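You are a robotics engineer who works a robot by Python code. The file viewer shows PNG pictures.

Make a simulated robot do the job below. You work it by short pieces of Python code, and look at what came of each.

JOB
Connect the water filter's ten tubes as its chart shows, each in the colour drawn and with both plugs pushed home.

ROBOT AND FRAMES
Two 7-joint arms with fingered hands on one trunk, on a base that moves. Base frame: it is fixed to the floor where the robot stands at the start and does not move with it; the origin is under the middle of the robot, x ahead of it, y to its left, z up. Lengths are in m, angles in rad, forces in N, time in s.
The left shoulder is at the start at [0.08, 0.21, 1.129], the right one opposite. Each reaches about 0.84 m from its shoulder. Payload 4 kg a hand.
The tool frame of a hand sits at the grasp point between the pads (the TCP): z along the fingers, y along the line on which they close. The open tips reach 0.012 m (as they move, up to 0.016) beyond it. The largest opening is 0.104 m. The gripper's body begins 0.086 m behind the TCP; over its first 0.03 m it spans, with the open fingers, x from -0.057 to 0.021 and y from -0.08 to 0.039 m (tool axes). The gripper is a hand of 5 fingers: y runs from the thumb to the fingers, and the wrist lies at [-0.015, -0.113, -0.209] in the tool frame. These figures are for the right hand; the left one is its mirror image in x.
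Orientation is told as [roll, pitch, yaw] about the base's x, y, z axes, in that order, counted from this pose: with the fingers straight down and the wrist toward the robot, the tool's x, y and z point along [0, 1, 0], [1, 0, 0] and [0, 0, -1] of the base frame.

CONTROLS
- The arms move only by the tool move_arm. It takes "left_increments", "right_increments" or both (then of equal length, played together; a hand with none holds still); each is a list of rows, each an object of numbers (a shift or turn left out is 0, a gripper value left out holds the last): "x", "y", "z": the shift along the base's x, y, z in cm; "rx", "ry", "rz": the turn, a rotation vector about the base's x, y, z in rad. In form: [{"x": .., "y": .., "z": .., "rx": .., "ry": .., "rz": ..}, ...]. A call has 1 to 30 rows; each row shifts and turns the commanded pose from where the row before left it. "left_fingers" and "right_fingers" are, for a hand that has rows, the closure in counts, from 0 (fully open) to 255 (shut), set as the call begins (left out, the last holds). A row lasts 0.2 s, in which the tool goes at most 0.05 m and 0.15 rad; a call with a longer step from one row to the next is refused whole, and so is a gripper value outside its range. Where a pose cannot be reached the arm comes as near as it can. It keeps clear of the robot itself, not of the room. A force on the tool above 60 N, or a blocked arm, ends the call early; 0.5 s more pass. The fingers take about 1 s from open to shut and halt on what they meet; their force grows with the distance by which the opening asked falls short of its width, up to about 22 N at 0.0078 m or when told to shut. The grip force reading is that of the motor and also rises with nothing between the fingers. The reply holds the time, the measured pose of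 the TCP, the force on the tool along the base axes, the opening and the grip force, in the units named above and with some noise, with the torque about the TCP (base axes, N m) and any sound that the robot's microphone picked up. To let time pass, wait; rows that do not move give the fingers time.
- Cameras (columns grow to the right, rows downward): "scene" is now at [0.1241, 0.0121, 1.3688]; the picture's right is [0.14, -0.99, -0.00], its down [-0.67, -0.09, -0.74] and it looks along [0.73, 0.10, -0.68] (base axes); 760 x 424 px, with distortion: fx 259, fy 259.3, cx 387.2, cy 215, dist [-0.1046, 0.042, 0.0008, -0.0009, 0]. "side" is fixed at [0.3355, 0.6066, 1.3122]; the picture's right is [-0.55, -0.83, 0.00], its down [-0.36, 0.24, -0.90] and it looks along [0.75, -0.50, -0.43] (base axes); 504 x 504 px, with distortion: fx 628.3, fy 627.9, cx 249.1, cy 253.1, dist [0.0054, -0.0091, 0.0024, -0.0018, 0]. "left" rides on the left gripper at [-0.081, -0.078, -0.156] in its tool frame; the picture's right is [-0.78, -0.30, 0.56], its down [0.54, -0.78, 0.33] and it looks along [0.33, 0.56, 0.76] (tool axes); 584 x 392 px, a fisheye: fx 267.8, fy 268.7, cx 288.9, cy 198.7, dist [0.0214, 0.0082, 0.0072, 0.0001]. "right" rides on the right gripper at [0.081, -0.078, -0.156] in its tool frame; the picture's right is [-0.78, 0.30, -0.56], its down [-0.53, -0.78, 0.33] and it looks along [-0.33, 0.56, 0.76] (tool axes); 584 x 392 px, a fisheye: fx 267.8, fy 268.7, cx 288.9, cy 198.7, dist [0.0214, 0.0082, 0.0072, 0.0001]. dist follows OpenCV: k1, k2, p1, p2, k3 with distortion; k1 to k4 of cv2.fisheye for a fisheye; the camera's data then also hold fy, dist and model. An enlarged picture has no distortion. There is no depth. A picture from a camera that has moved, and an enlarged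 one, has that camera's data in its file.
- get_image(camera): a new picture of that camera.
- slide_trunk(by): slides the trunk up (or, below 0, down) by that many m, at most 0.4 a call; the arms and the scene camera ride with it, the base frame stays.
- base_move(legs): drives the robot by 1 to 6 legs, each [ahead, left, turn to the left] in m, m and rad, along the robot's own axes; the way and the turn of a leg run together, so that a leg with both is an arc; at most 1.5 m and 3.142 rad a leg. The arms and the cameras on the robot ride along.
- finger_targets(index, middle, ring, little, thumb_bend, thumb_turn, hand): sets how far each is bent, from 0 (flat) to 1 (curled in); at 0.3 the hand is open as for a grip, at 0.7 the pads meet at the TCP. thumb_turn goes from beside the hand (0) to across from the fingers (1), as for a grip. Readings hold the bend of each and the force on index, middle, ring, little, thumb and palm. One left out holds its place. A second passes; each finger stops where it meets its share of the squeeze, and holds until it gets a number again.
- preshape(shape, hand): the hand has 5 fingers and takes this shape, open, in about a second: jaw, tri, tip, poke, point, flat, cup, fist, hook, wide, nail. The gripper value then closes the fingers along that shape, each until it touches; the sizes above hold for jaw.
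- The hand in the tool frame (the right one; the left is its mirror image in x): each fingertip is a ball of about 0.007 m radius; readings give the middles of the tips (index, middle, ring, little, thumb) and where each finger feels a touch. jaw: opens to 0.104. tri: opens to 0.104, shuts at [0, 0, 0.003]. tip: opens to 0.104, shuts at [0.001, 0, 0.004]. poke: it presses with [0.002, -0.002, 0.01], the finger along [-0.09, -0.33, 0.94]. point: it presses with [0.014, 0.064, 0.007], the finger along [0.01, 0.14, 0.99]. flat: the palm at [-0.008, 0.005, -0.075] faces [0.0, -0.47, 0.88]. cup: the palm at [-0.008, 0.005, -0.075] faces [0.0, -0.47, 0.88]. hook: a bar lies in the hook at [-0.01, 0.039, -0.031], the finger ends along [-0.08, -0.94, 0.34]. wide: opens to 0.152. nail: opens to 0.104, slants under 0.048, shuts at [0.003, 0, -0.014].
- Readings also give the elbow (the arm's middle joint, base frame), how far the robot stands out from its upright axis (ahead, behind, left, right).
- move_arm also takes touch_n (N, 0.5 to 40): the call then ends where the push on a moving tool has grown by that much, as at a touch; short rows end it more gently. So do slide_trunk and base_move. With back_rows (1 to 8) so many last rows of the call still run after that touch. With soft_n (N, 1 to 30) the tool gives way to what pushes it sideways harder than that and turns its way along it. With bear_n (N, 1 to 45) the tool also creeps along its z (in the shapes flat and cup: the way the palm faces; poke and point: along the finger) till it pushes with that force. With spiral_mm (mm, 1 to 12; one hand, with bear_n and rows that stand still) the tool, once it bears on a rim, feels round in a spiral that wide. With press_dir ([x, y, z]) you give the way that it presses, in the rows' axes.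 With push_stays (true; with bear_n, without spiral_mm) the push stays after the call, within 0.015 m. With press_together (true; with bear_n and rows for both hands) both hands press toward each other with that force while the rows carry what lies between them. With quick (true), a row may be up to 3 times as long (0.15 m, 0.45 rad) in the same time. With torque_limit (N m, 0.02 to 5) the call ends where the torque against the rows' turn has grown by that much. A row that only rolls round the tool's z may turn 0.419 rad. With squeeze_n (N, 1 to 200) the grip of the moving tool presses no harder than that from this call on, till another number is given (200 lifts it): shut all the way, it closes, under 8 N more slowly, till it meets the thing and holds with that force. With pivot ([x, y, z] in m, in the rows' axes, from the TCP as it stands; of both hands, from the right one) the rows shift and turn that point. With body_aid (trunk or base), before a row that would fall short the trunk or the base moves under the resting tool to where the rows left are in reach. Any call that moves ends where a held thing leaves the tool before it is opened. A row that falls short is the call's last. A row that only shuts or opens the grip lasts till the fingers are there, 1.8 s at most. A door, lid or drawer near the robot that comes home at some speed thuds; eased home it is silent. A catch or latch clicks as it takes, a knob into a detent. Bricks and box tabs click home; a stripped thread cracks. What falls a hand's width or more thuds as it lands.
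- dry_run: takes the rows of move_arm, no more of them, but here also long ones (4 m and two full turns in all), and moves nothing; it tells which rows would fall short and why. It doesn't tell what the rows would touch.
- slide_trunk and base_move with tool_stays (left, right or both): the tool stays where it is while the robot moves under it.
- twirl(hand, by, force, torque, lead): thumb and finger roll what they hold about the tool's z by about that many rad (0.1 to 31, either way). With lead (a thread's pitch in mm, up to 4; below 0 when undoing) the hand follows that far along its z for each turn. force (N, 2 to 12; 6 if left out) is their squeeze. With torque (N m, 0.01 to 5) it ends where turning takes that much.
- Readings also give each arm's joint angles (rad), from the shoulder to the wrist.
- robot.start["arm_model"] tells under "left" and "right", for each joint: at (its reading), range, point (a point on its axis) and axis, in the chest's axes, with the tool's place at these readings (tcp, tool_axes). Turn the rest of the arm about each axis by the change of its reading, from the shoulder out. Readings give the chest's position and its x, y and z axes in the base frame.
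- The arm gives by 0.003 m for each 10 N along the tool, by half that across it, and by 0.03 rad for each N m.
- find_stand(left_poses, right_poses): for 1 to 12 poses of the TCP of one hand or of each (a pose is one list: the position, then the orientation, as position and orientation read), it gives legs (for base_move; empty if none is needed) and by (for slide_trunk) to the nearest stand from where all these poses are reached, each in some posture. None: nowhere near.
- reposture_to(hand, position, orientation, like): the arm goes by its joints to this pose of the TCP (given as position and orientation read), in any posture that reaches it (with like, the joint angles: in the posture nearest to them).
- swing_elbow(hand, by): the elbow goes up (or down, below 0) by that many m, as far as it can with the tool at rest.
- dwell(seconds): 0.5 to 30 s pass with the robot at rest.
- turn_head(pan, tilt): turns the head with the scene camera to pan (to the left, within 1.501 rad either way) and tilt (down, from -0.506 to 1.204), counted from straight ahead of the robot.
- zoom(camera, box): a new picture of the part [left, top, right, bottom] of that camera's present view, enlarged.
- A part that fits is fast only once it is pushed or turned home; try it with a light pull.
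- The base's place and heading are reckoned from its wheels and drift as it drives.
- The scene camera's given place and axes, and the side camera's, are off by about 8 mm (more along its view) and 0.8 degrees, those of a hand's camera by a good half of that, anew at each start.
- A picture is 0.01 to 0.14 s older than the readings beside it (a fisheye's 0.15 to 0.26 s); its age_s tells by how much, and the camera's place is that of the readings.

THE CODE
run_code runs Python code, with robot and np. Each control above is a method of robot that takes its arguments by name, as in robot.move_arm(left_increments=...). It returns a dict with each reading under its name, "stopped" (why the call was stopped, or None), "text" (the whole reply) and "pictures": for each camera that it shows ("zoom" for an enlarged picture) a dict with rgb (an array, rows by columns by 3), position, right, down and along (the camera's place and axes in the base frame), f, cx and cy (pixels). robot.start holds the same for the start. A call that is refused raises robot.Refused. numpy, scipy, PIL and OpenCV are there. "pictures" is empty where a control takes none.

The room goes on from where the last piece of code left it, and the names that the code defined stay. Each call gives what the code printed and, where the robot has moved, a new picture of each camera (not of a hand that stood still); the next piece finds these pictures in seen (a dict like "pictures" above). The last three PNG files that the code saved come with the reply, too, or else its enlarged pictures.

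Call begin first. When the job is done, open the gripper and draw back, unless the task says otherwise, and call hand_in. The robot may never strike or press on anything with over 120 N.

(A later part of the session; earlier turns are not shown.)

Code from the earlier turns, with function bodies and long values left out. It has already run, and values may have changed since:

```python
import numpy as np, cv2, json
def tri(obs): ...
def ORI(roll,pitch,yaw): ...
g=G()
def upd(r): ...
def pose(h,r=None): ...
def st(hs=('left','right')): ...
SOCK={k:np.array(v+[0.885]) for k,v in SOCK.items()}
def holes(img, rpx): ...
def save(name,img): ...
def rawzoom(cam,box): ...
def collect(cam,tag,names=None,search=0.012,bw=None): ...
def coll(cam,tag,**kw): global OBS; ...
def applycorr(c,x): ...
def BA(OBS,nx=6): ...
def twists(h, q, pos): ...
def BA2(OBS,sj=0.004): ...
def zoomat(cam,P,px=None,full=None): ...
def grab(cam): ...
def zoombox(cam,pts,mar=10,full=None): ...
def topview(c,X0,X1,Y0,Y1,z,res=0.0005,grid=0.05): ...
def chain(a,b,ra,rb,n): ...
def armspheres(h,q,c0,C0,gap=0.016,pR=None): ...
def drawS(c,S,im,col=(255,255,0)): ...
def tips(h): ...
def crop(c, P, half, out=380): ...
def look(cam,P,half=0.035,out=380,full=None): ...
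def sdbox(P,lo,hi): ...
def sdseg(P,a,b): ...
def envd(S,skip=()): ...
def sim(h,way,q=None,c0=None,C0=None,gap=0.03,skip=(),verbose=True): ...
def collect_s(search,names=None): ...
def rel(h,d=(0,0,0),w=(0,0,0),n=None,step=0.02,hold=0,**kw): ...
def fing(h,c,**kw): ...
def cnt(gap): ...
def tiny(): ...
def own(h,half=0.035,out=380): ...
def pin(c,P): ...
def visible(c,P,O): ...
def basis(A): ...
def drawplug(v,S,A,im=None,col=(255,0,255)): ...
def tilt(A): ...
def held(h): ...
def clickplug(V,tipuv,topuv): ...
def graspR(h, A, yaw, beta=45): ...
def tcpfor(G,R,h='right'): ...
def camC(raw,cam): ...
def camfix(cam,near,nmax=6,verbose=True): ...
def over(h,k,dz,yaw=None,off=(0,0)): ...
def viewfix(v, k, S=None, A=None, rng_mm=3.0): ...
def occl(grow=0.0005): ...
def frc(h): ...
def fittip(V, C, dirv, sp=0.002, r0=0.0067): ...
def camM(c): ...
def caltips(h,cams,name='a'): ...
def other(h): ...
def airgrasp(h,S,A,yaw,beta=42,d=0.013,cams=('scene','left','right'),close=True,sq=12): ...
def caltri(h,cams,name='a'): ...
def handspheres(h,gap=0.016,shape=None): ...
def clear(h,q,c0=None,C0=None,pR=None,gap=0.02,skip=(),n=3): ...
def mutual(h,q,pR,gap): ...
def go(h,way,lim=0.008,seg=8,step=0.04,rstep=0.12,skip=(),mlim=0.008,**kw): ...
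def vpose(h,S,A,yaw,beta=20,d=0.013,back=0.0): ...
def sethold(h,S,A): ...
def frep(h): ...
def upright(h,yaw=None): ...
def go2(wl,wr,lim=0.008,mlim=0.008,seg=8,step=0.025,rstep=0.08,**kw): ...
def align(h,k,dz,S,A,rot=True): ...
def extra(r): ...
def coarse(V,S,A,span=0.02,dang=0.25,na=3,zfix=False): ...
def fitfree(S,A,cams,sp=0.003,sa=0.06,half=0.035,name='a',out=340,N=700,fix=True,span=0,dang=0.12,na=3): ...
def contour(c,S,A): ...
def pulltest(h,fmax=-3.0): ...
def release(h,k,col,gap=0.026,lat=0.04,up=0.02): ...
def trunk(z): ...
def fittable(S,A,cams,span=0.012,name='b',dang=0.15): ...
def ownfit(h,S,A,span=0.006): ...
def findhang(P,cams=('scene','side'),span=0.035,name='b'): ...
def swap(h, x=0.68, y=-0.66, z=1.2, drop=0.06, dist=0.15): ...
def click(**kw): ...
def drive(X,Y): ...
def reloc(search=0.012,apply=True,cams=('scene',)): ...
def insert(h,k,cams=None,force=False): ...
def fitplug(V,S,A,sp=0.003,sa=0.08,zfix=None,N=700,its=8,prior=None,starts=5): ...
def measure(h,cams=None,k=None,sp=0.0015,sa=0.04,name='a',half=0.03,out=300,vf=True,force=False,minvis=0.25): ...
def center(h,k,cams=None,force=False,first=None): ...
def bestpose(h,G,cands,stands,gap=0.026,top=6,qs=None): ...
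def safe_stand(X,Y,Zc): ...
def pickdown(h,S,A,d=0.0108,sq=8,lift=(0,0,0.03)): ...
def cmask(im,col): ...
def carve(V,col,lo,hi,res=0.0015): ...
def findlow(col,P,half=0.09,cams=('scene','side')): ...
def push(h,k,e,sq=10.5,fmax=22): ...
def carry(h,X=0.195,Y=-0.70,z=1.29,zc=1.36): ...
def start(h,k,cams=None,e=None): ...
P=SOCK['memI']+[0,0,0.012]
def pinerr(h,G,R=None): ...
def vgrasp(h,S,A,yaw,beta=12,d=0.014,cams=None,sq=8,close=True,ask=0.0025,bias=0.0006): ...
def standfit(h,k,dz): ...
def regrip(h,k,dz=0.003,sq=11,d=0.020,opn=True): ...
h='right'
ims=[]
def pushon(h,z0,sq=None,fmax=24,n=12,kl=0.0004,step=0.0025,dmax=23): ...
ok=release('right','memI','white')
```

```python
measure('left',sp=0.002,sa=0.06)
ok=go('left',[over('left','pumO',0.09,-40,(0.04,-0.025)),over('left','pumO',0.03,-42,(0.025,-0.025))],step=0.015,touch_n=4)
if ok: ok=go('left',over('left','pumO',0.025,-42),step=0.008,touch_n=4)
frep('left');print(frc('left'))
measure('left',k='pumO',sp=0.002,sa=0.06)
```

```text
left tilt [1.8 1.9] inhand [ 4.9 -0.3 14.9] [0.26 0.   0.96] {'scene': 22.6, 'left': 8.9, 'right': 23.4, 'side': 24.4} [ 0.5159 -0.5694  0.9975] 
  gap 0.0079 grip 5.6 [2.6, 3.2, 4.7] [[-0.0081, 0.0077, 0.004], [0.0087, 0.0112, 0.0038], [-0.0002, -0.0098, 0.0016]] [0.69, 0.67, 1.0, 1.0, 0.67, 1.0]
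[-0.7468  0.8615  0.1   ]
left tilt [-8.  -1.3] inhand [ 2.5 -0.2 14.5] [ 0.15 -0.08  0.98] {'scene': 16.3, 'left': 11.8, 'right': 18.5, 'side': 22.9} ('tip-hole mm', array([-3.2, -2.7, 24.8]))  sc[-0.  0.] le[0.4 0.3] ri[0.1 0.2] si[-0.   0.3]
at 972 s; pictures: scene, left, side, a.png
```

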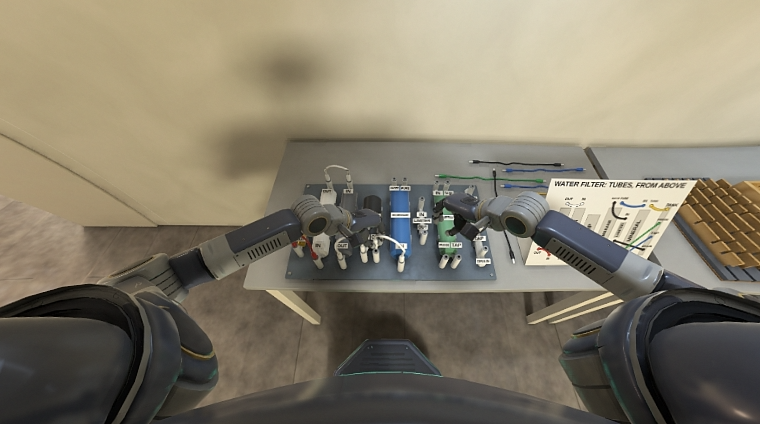

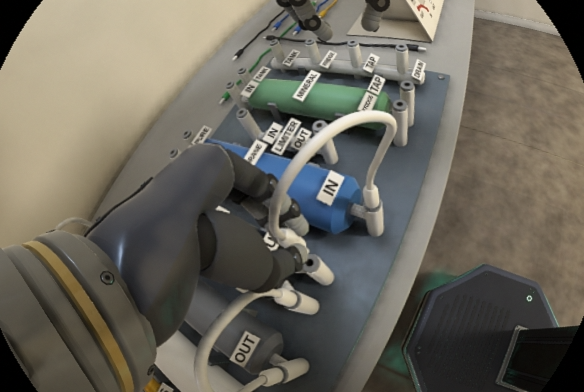

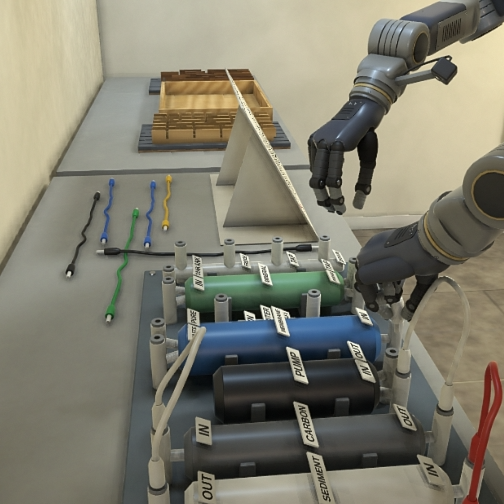

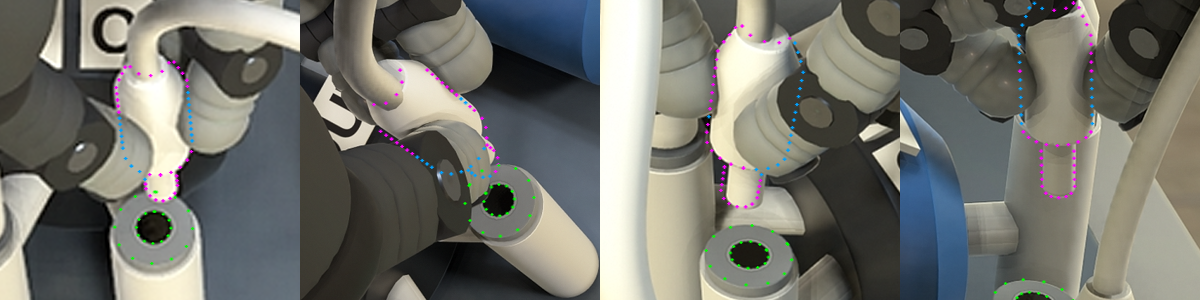

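```python
P=SOCK['pumO']+[0,0,0.012]
ok=start('left','pumO')
save('b',np.hstack([look(c,P,0.03,350)['rgb'] for c in ('scene','right','left','side')]))
```

```text
left tilt [ 0.2 -1.6] inhand [ 2.4 -1.2 15. ] [ 0.14 -0.06  0.99] {'scene': 18.3, 'left': 22.9, 'right': 29.7, 'side': 27.6} ('tip-hole mm', array([-1.7,  0.8, 10.4]))  sc[0.4 0.1] le[0.4 0.3] ri[0.5 0.1] si[-0.1  0.4]
left tilt [ 0.2 -0.6] inhand [ 1.6 -0.4 12.9] [ 0.13 -0.05  0.99] {'scene': 15.8, 'left': 22.3, 'right': 29.3, 'side': 33.1} ('tip-hole mm', array([-0.5, -0.9,  3.6]))  scNone leNone ri[0.1 0.4] si[-0.1  0.4]
   4.7 [-0.1  1.   4.4]
  gap 0.0058 grip 8.1 [2.6, 6.3, 6.9] [[-0.0076, 0.0039, 0.0029], [0.0084, 0.0122, 0.0039], [-0.0004, -0.0069, 0.0014]] [0.71, 0.66, 1.0, 1.0, 0.68, 1.0]
at 976 s; pictures: scene, left, side, a.png, b.png
```

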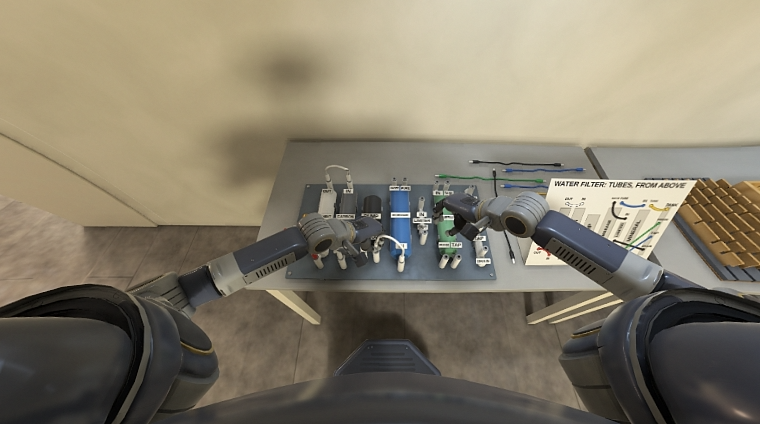

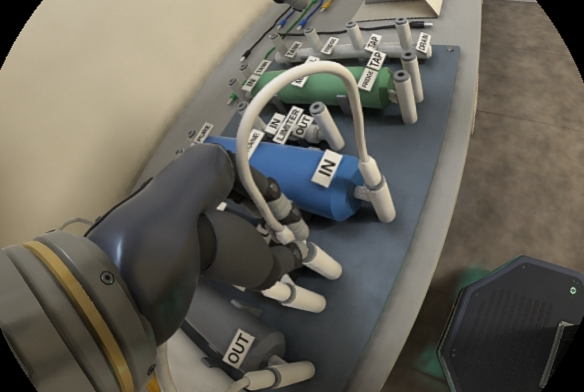

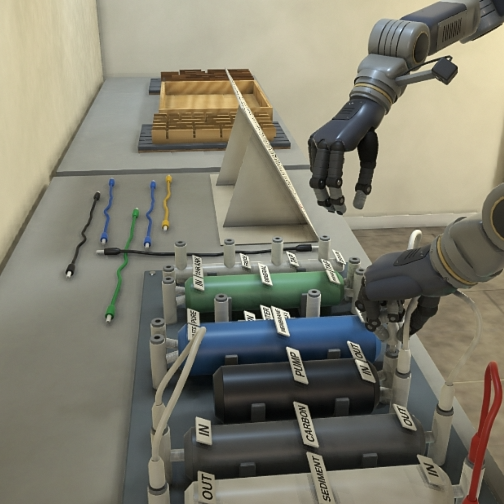

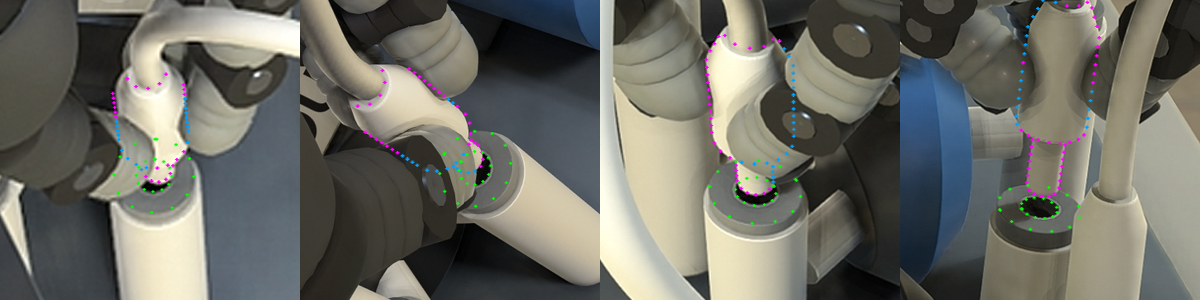

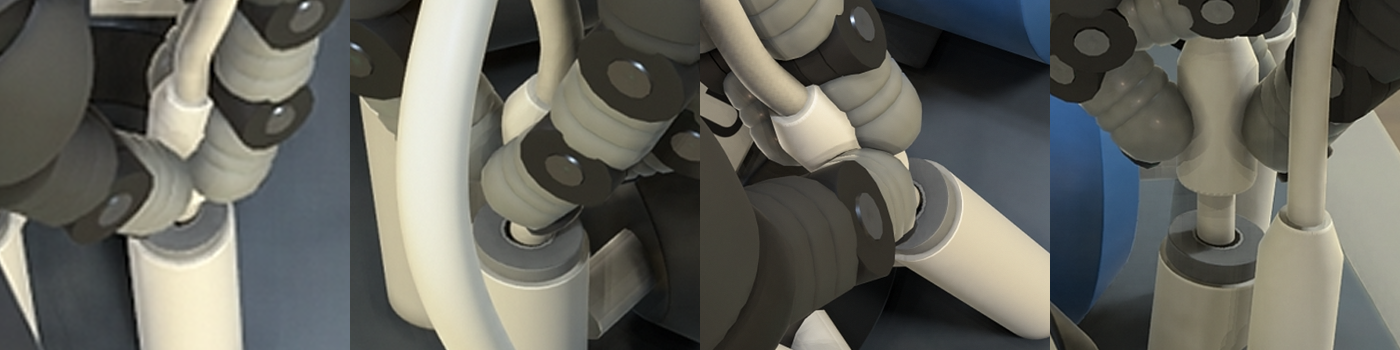

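```python
ok=regrip('left','pumO',dz=0.011,sq=11,d=0.019)
save('b',np.hstack([look(c,P,0.03,350)['rgb'] for c in ('scene','right','left','side')]))
```

```text
G-pinch in tool mm [ 1.4  1.7 -6.2]
  G-pinch in tool mm [-0.2  0.4 -0.8]
  gap 0.0053 grip 6.6 [0.1, 0.3, 0.2] [[-0.0094, 0.002, 0.0042], [0.0096, 0.0119, 0.0041], [-0.0016, -0.0144, 0.0032]] [0.7, 0.67, 0.95, 0.96, 0.65, 1.0]
   [ 0.1 -0.2  0.4]
  push 5.6:4.1(0,0) 7.8:7.5(0,0) 10.0:8.1(-0,-0) 10.6:9.3(-1,-0) 12.4:9.6(-1,-1) 16.0:9.7(-1,-1) 16.4:11.3(-1,-1) 19.7:10.6(-1,-1) 25.5:7.4(-1,-3) NO SNAP [-0.6 -3.3  7.4]
  gap 0.0 grip 11.3 [0.1, 3.5, 0.0] [[-0.0094, 0.0013, 0.0037], [0.0089, 0.0074, 0.0043], [-0.0009, -0.006, 0.0012]] [0.71, 0.7, 1.0, 1.0, 0.69, 1.0]
at 988 s; pictures: scene, left, side, a.png, b.png
```

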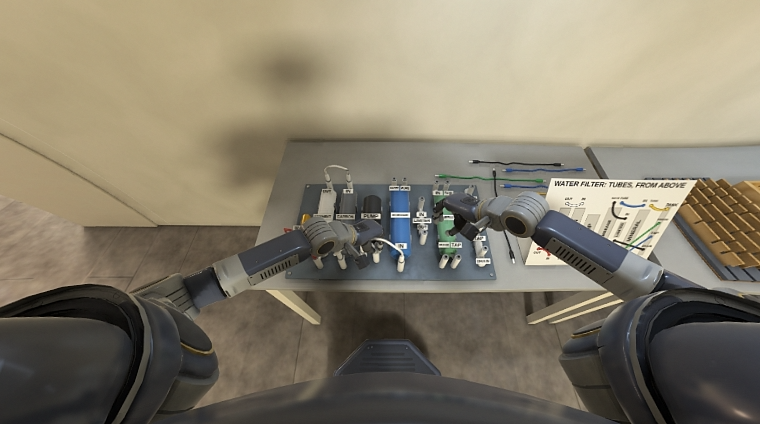

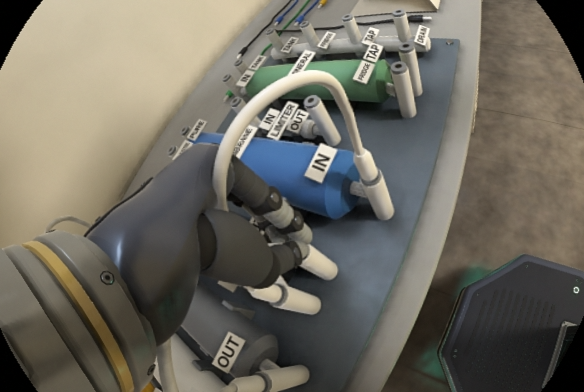

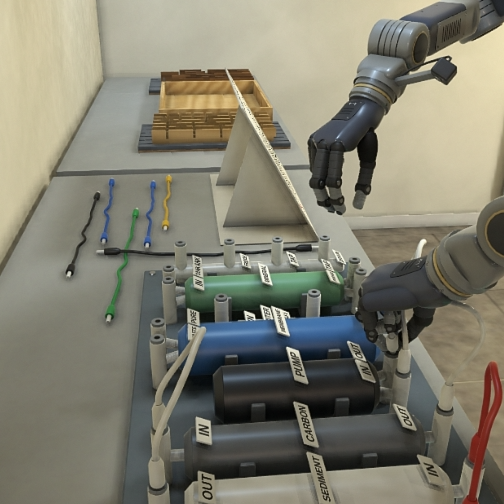

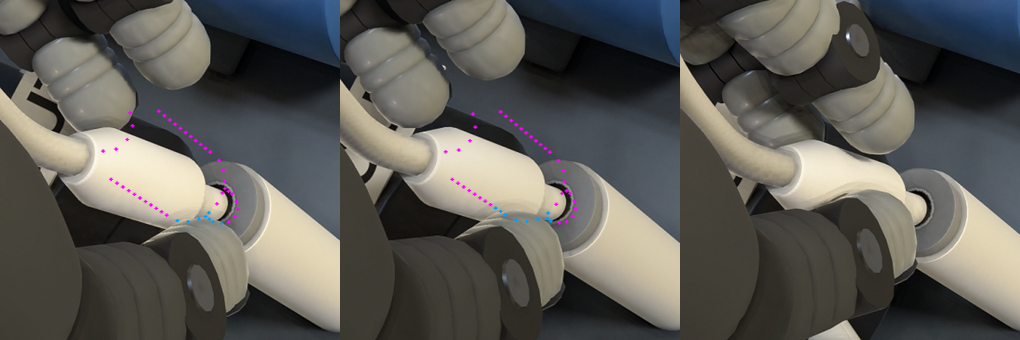

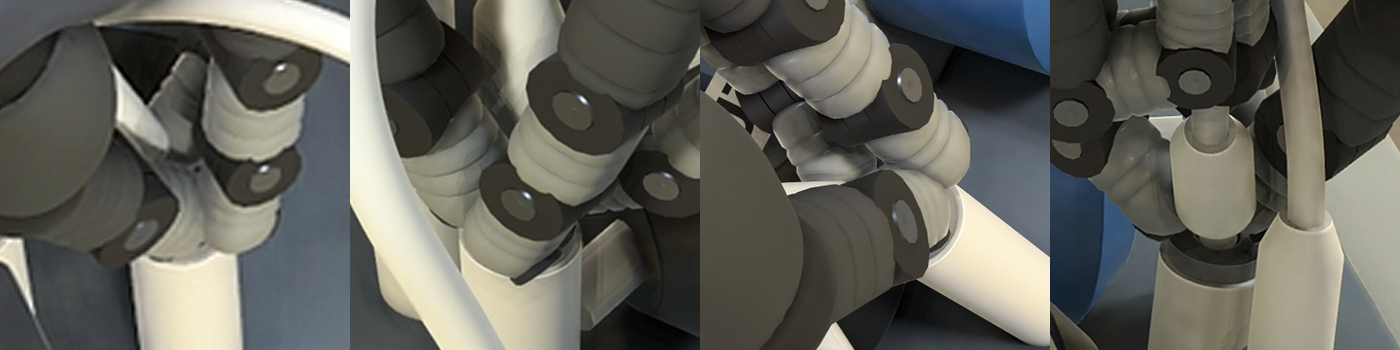

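```python
rel('left',[0,0,0.005],n=2,hold=2);print(frc('left'),g.r['left_finger forces'],pose('left')[0]-SOCK['pumO'])
save('b',np.hstack([look(c,P+[0,0,0.01],0.045,450)['rgb'] for c in ('scene','right','left','side')]))
```

```text
[-0.0378 -0.1291  2.27  ] [0.1, 1.6, 0.0, 0.1, 0.0, 0.0] [ 0.0014 -0.0006  0.0131]
at 989 s; pictures: scene, left, side, b.png
```

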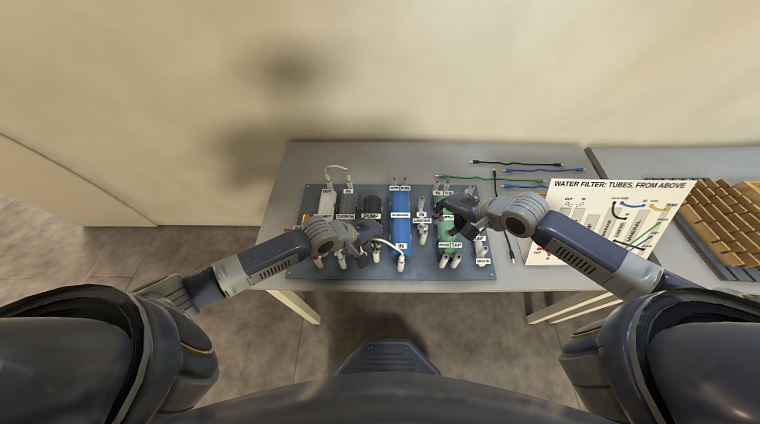

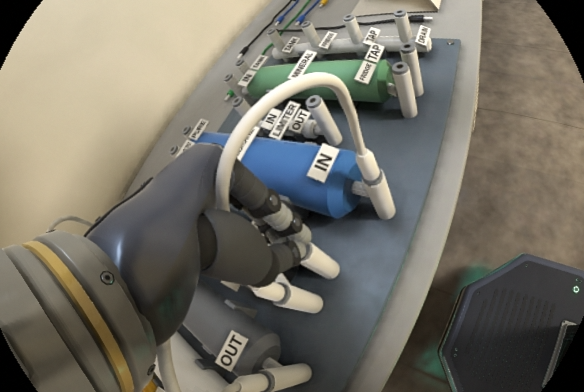

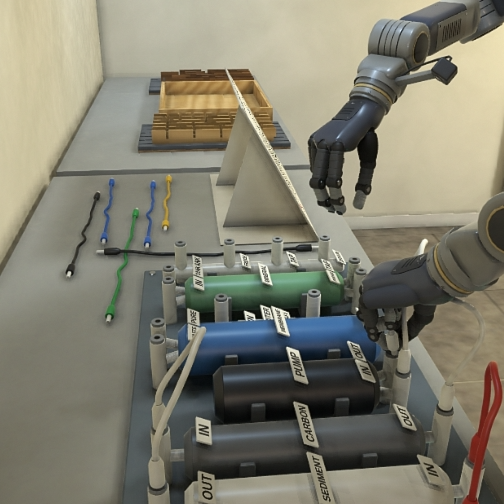

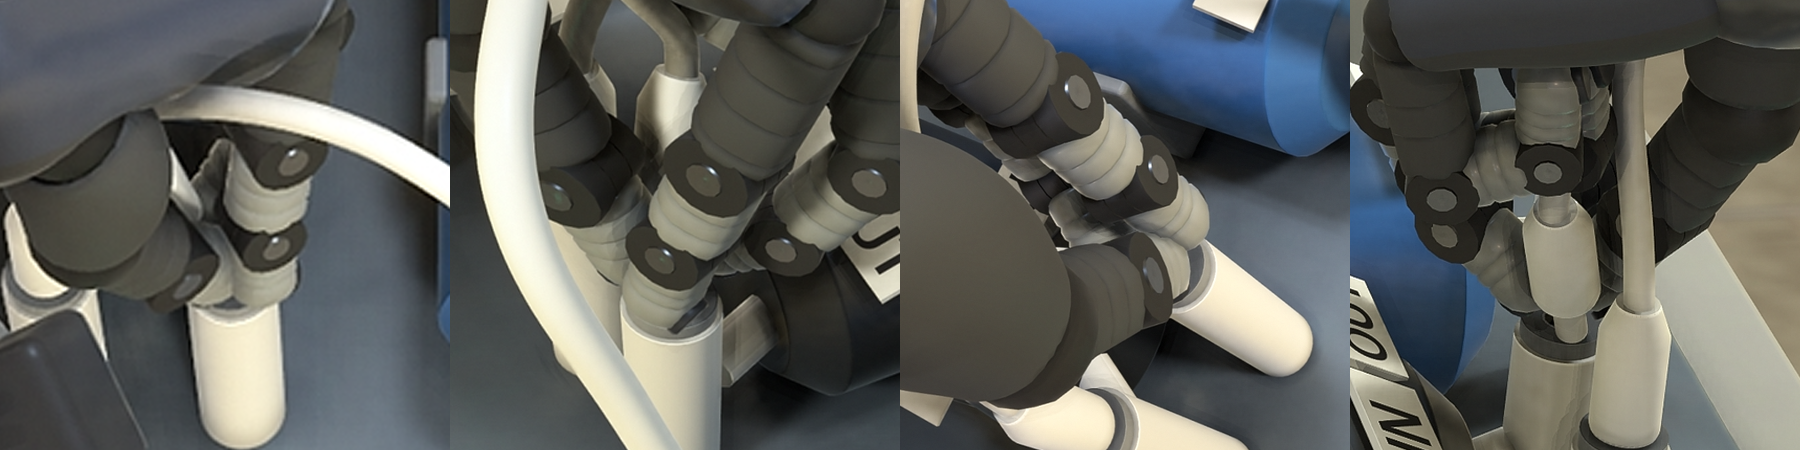

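```python
r=rel('left',[0,0,0.03],n=5,touch_n=4);print(r['stopped'])
r=rel('left',[0.03,0.0,0.05],n=5,touch_n=4);print(r['stopped'],frc('left'))
upd(robot.dwell(seconds=1))
Pm=np.array([0.45,-0.65,0.97]);g.V=[look(c,Pm,0.11,600) for c in ('scene','right','side')]
save('b',np.hstack([v['rgb'] for v in g.V]));st()
```

```text
STOP stopped in row 2 (left hand): the held thing left the tool; the commanded pose is now the measured one
stopped in row 2 (left hand): the held thing left the tool; the commanded pose is now the measured one
None [-1.4632 -2.0345 -0.3   ]
L [ 0.483  -0.6164  0.9526] [ -7.7  -3.4 -42.5] F [-0.3 -1.2 -2.4] gap 0.0 grip 4.7 q [ 0.87  0.88 -1.8   1.67  0.83 -0.75  0.23] elb [ 0.25 -0.25  1.17]
R [ 0.4695 -0.8002  1.    ] [ 9.9 -4.9 30.1] F [ 0.2  0.8 -0.4] gap 0.028 grip 0.0 q [ 1.26  1.09 -1.91  1.9   0.97 -0.69  0.3 ] elb [ 0.17 -1.13  1.22]
at 995 s; pictures: scene, left, side, b.png
```

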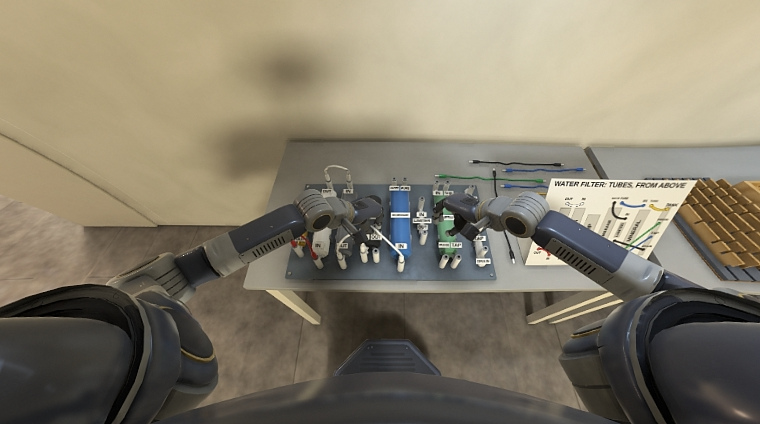

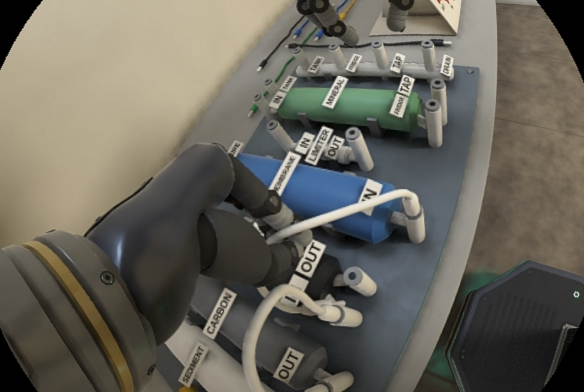

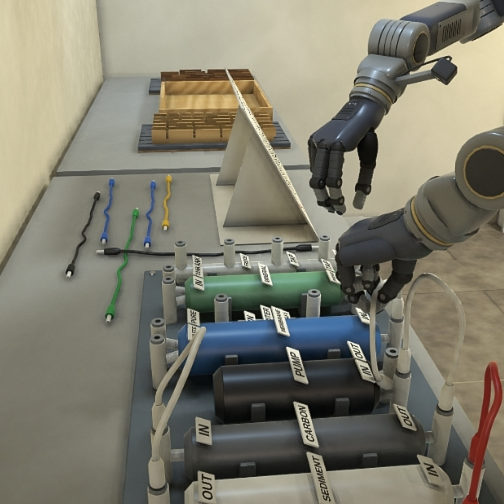

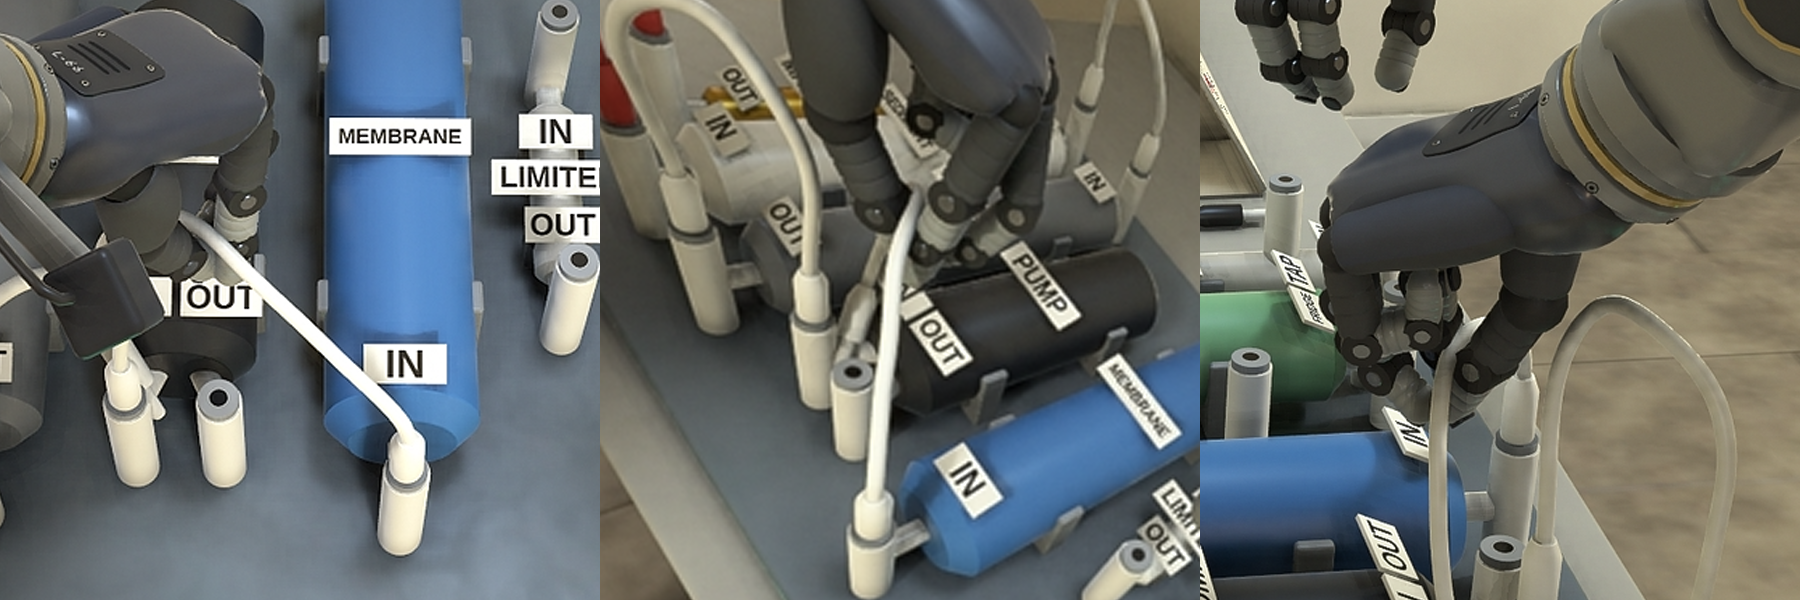

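```python
Pm=np.array([0.46,-0.595,0.86]);g.V=[look(c,Pm,0.045,450) for c in ('scene','right','left','side')]
save('b',np.hstack([v['rgb'] for v in g.V]));print(g.r['left_finger forces'])
```

```text
[0.0, 0.1, 0.0, 0.0, 0.1, 0.0]
at 995 s; pictures: b.png
```

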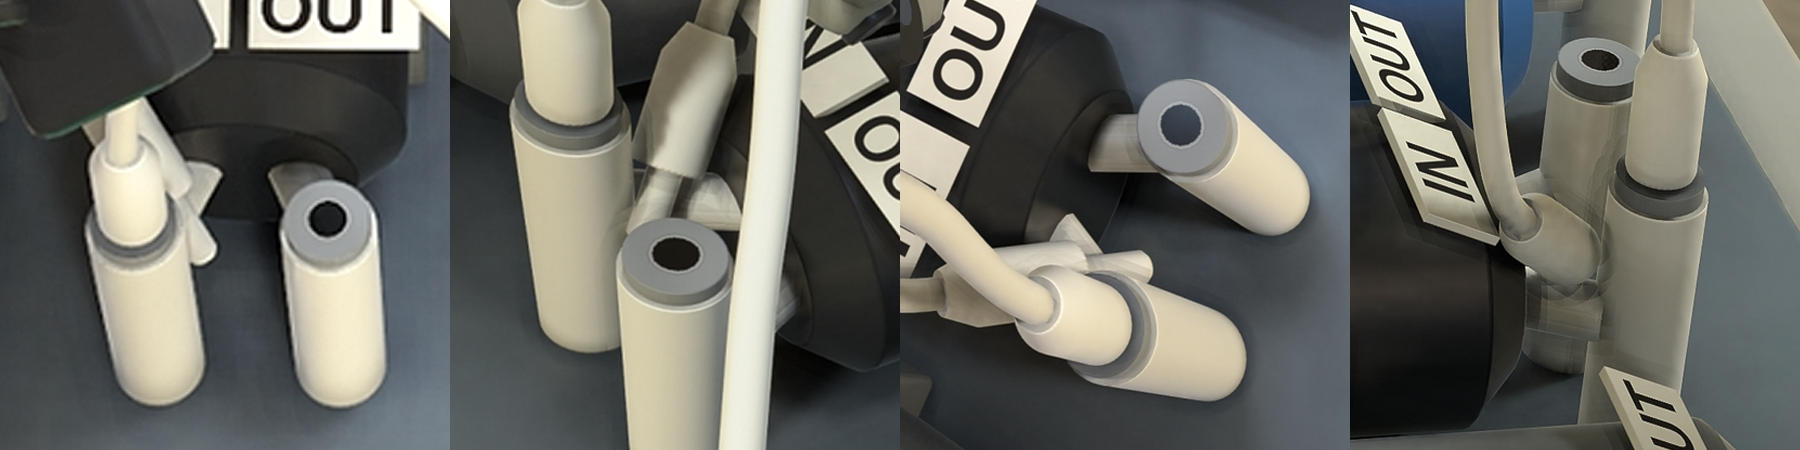

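```python
ok=go('left',[([0.475,-0.61,1.0],None),([0.50,-0.60,1.09],ORI(-12,0,-35))],step=0.012,touch_n=5)
upd(robot.dwell(seconds=1.5));print(ok,frc('left'))
Pm=np.array([0.47,-0.63,1.0]);g.V=[look(c,Pm,0.13,600) for c in ('scene','right','side')]
save('b',np.hstack([v['rgb'] for v in g.V]));st()
```

```text
STOP stopped in row 4 (left hand): the force on the tool changed by as much as was asked; the commanded pose now lies on the row's line, as far along as the tool got
False [-2.2111 -3.8029 -3.87  ]
L [ 0.4782 -0.616   0.9738] [ -7.6  -3.4 -42.4] F [-2.9 -3.5 -3.2] gap 0.0 grip 11.2 q [ 0.89  0.9  -1.77  1.74  0.84 -0.8   0.26] elb [ 0.25 -0.25  1.17]
R [ 0.4699 -0.8005  1.0001] [ 9.9 -4.9 30.1] F [ 0.5  1.  -0.4] gap 0.028 grip 0.0 q [ 1.26  1.09 -1.91  1.9   0.97 -0.69  0.3 ] elb [ 0.17 -1.13  1.22]
at 998 s; pictures: scene, left, side, b.png
```

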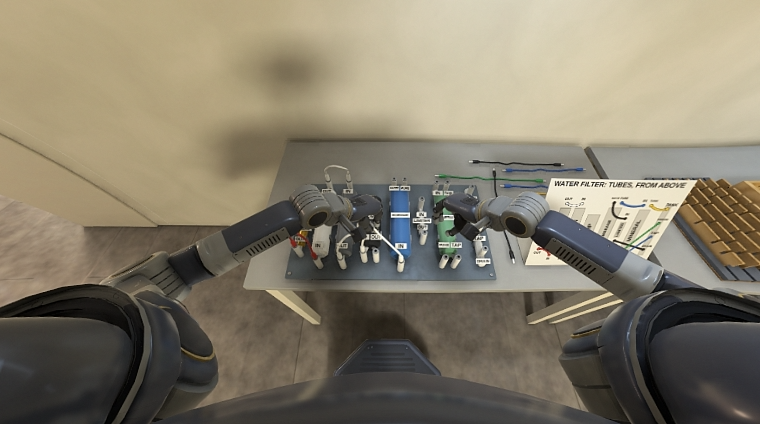

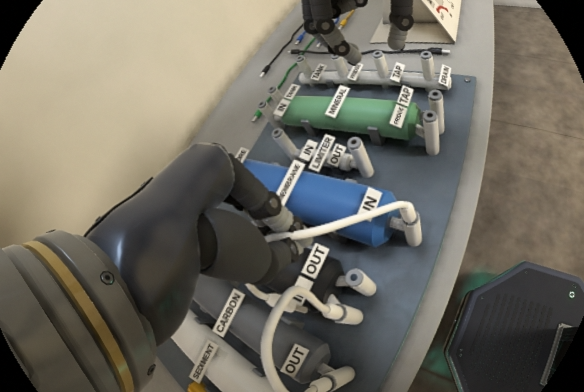

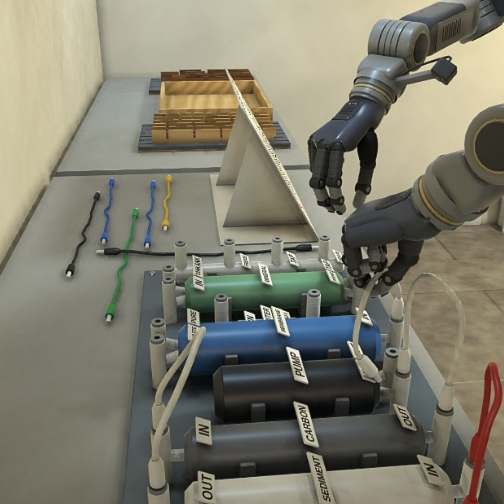

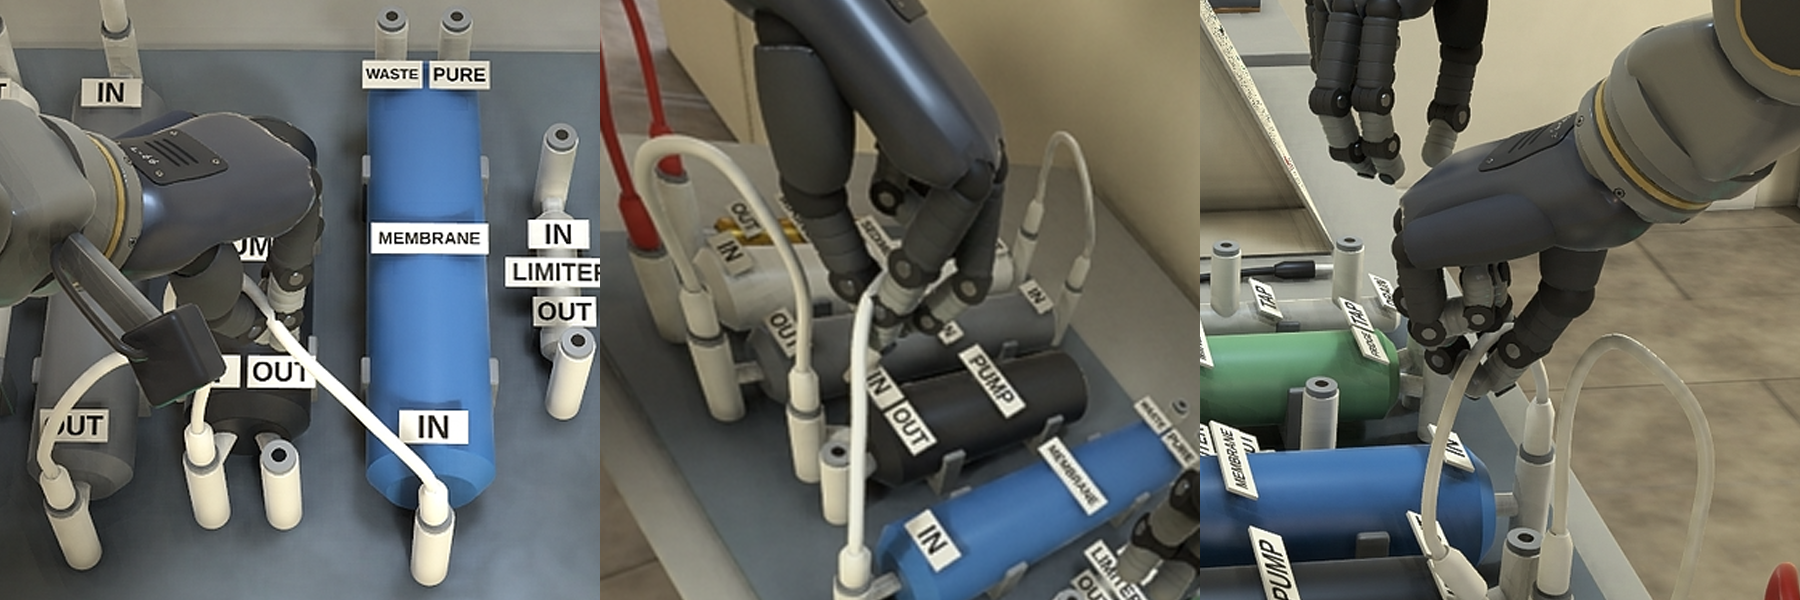

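```python
ok=go('left',[([0.462,-0.632,0.982],None),([0.432,-0.662,1.008],None)],step=0.012)
upd(robot.dwell(seconds=1.5));print(ok,frc('left'))
Pm=np.array([0.44,-0.65,0.96]);g.V=[look(c,Pm,0.10,600) for c in ('scene','right','side')]
save('b',np.hstack([v['rgb'] for v in g.V]));st()
```

```text
True [ 0.1543 -0.7136 -2.52  ]
L [ 0.4321 -0.6621  1.0067] [ -7.5  -3.4 -42.4] F [-0.3 -0.1 -2. ] gap 0.0 grip 11.4 q [ 0.8   0.83 -1.74  1.92  0.64 -0.99  0.48] elb [ 0.25 -0.27  1.16]
R [ 0.47   -0.8002  1.0001] [ 9.9 -4.9 30.1] F [ 0.4 -0.5 -0.8] gap 0.028 grip 0.0 q [ 1.26  1.09 -1.91  1.9   0.97 -0.69  0.3 ] elb [ 0.17 -1.13  1.22]
at 1002 s; pictures: scene, left, side, b.png
```

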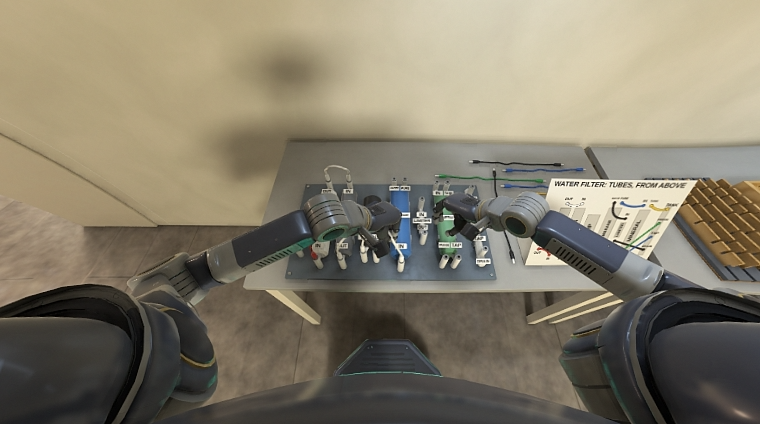

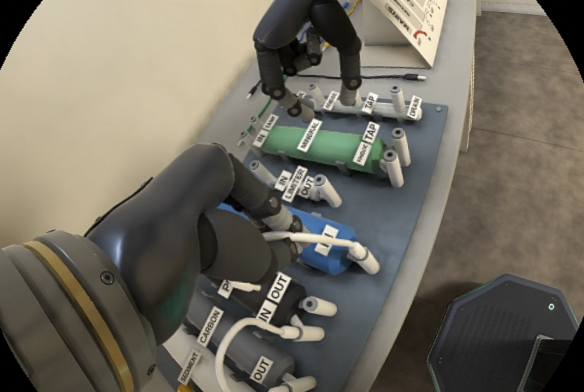

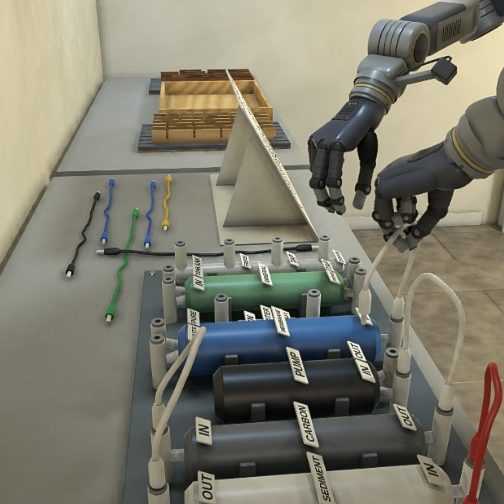

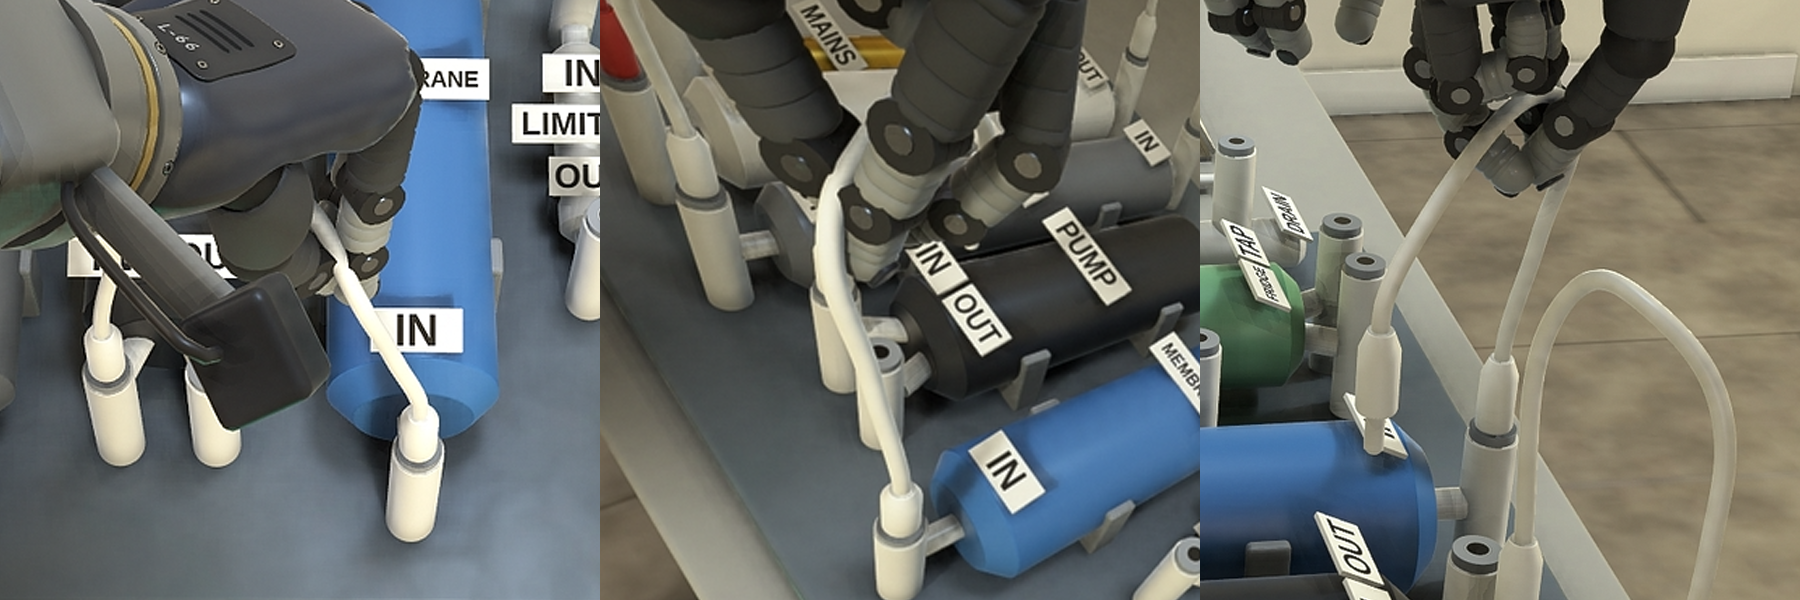

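```python
pts=[tri([(g.V[0],*a),(g.V[1],*b),(g.V[2],*c)]) for a,b,c in [((420,412),(302,490),(302,356)),((378,325),(250,365),(326,270))]]
print(pts)
R=ORI(50,0,15);C=np.array([0.4215,-0.682,0.962]);T=C+R[:,2]*0.018
way=[(T-R[:,2]*0.05+[0,-0.02,-0.005],R),(T,R)]
sim('right',way);fing('right',cnt(0.035))
ok=go('right',way[0],step=0.02)
if ok: ok=go('right',way[1],step=0.008,touch_n=4,mlim=0.002)
Pm=np.array([0.43,-0.67,0.97]);g.V=[look(c,Pm,0.07,450) for c in ('scene','right','left','side')]
save('b',np.hstack([v['rgb'] for v in g.V]));st()
```

```text
[(array([ 0.4196, -0.6921,  0.9133]), [0.0008, 0.0009, 0.0003]), (array([ 0.4223, -0.672 ,  0.9623]), [0.0077, 0.0078, 0.0032])]
r [ 0.428 -0.726  0.978] ok [ 1.45  0.81 -2.06  1.71  1.63 -0.53  0.  ] elb [ 0.12 -1.09  1.16] [('tips-plug', 0.058), ('hand-plug', 0.079), ('hand-sock', 0.083)]
r [ 0.418 -0.669  0.95 ] ok [ 1.33  0.72 -2.13  1.67  1.4  -0.39  0.2 ] elb [ 0.14 -1.07  1.14] [('tips-plug', 0.031), ('hand-plug', 0.034), ('tips-sock', 0.056)]
L [ 0.4321 -0.6617  1.0066] [ -7.7  -3.5 -42.4] F [-0.6 -1.1 -2.9] gap 0.0 grip 10.9 q [ 0.8   0.83 -1.73  1.92  0.64 -0.99  0.48] elb [ 0.25 -0.27  1.16]
R [ 0.418  -0.6685  0.9516] [50.   0.1 14.8] F [-0.7  0.2 -1.1] gap 0.0364 grip 0.0 q [ 1.36  0.7  -2.13  1.69  1.35 -0.41  0.22] elb [ 0.13 -1.06  1.13]
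at 1009 s; pictures: scene, right, side, b.png
```

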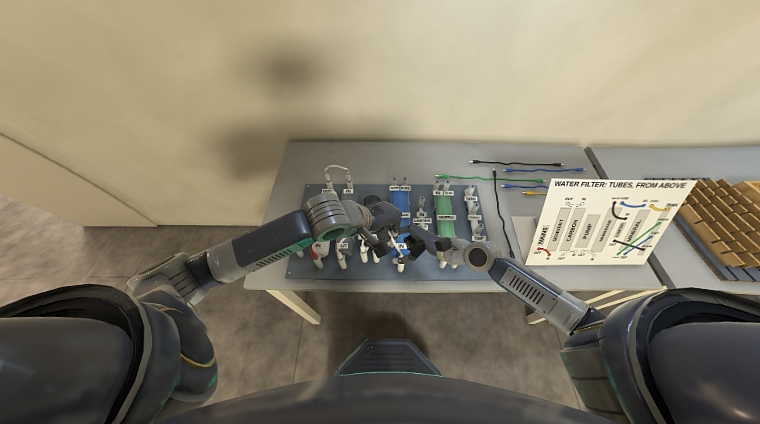

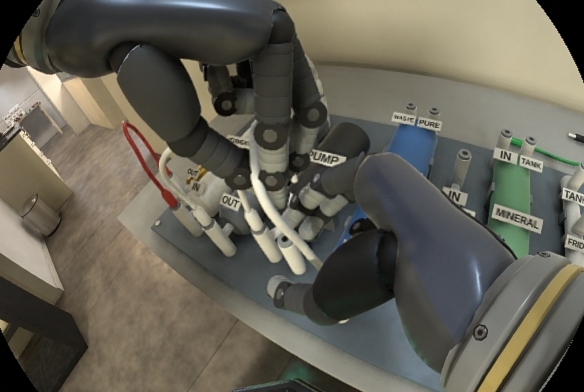

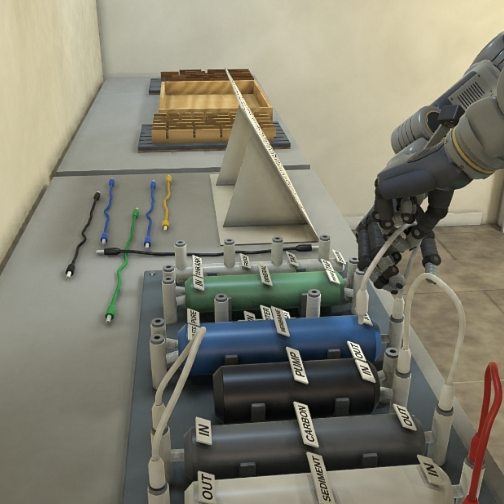

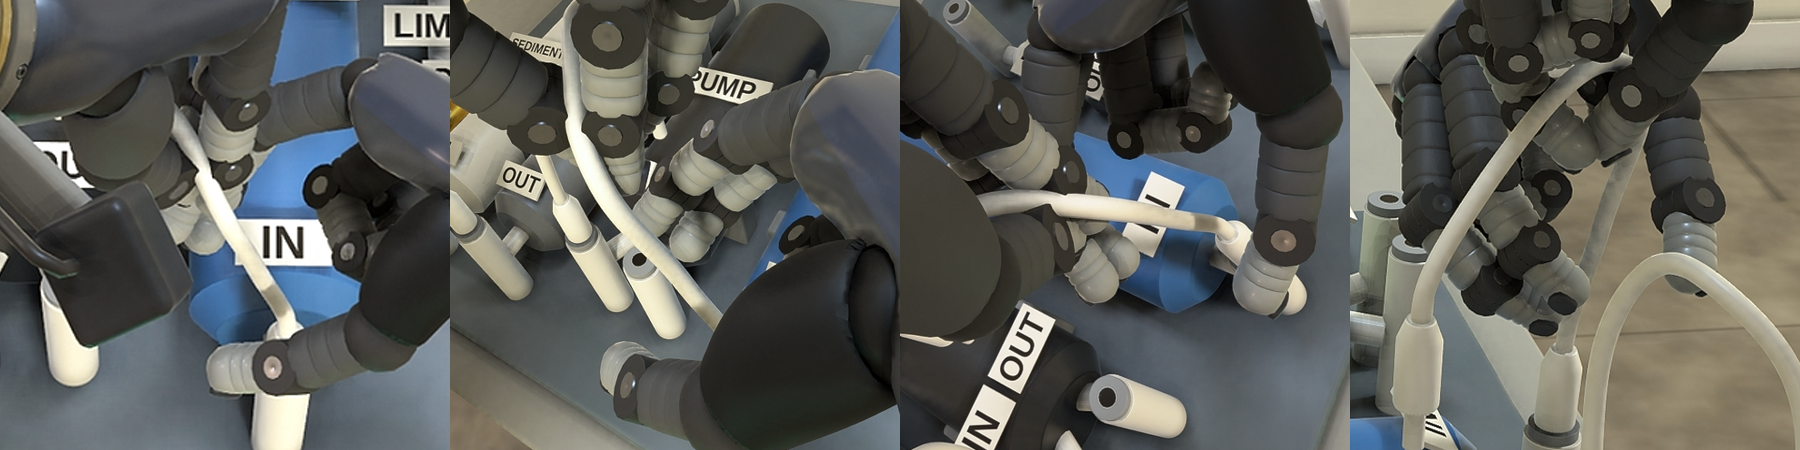

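```python
r=rel('right',[0,0.013,0.002],n=3,touch_n=4);print(r['stopped'])
fing('right',255,squeeze_n=6);frep('right')
fing('left',cnt(0.03));frep('left');print(frc('left'))
Pm=np.array([0.44,-0.65,0.97]);g.V=[look(c,Pm,0.08,450) for c in ('scene','right','left','side')]
save('b',np.hstack([v['rgb'] for v in g.V]))
```

```text
None
  gap 0.0001 grip 6.1 [0.0, 0.1, 0.0] [[0.008, 0.0031, 0.0041], [-0.0077, 0.0028, 0.0036], [0.0002, -0.0051, 0.0029]] [0.71, 0.71, 0.96, 0.98, 0.7, 1.0]
  gap 0.0285 grip 0.1 [0.1, 0.0, 0.0] [[-0.008, 0.0197, 0.0036], [0.0086, 0.0231, 0.0039], [0.0, -0.0226, 0.0036]] [0.6, 0.58, 0.95, 0.96, 0.59, 1.0]
[-1.989  -0.2014 -0.09  ]
at 1018 s; pictures: scene, right, left, side, b.png
```

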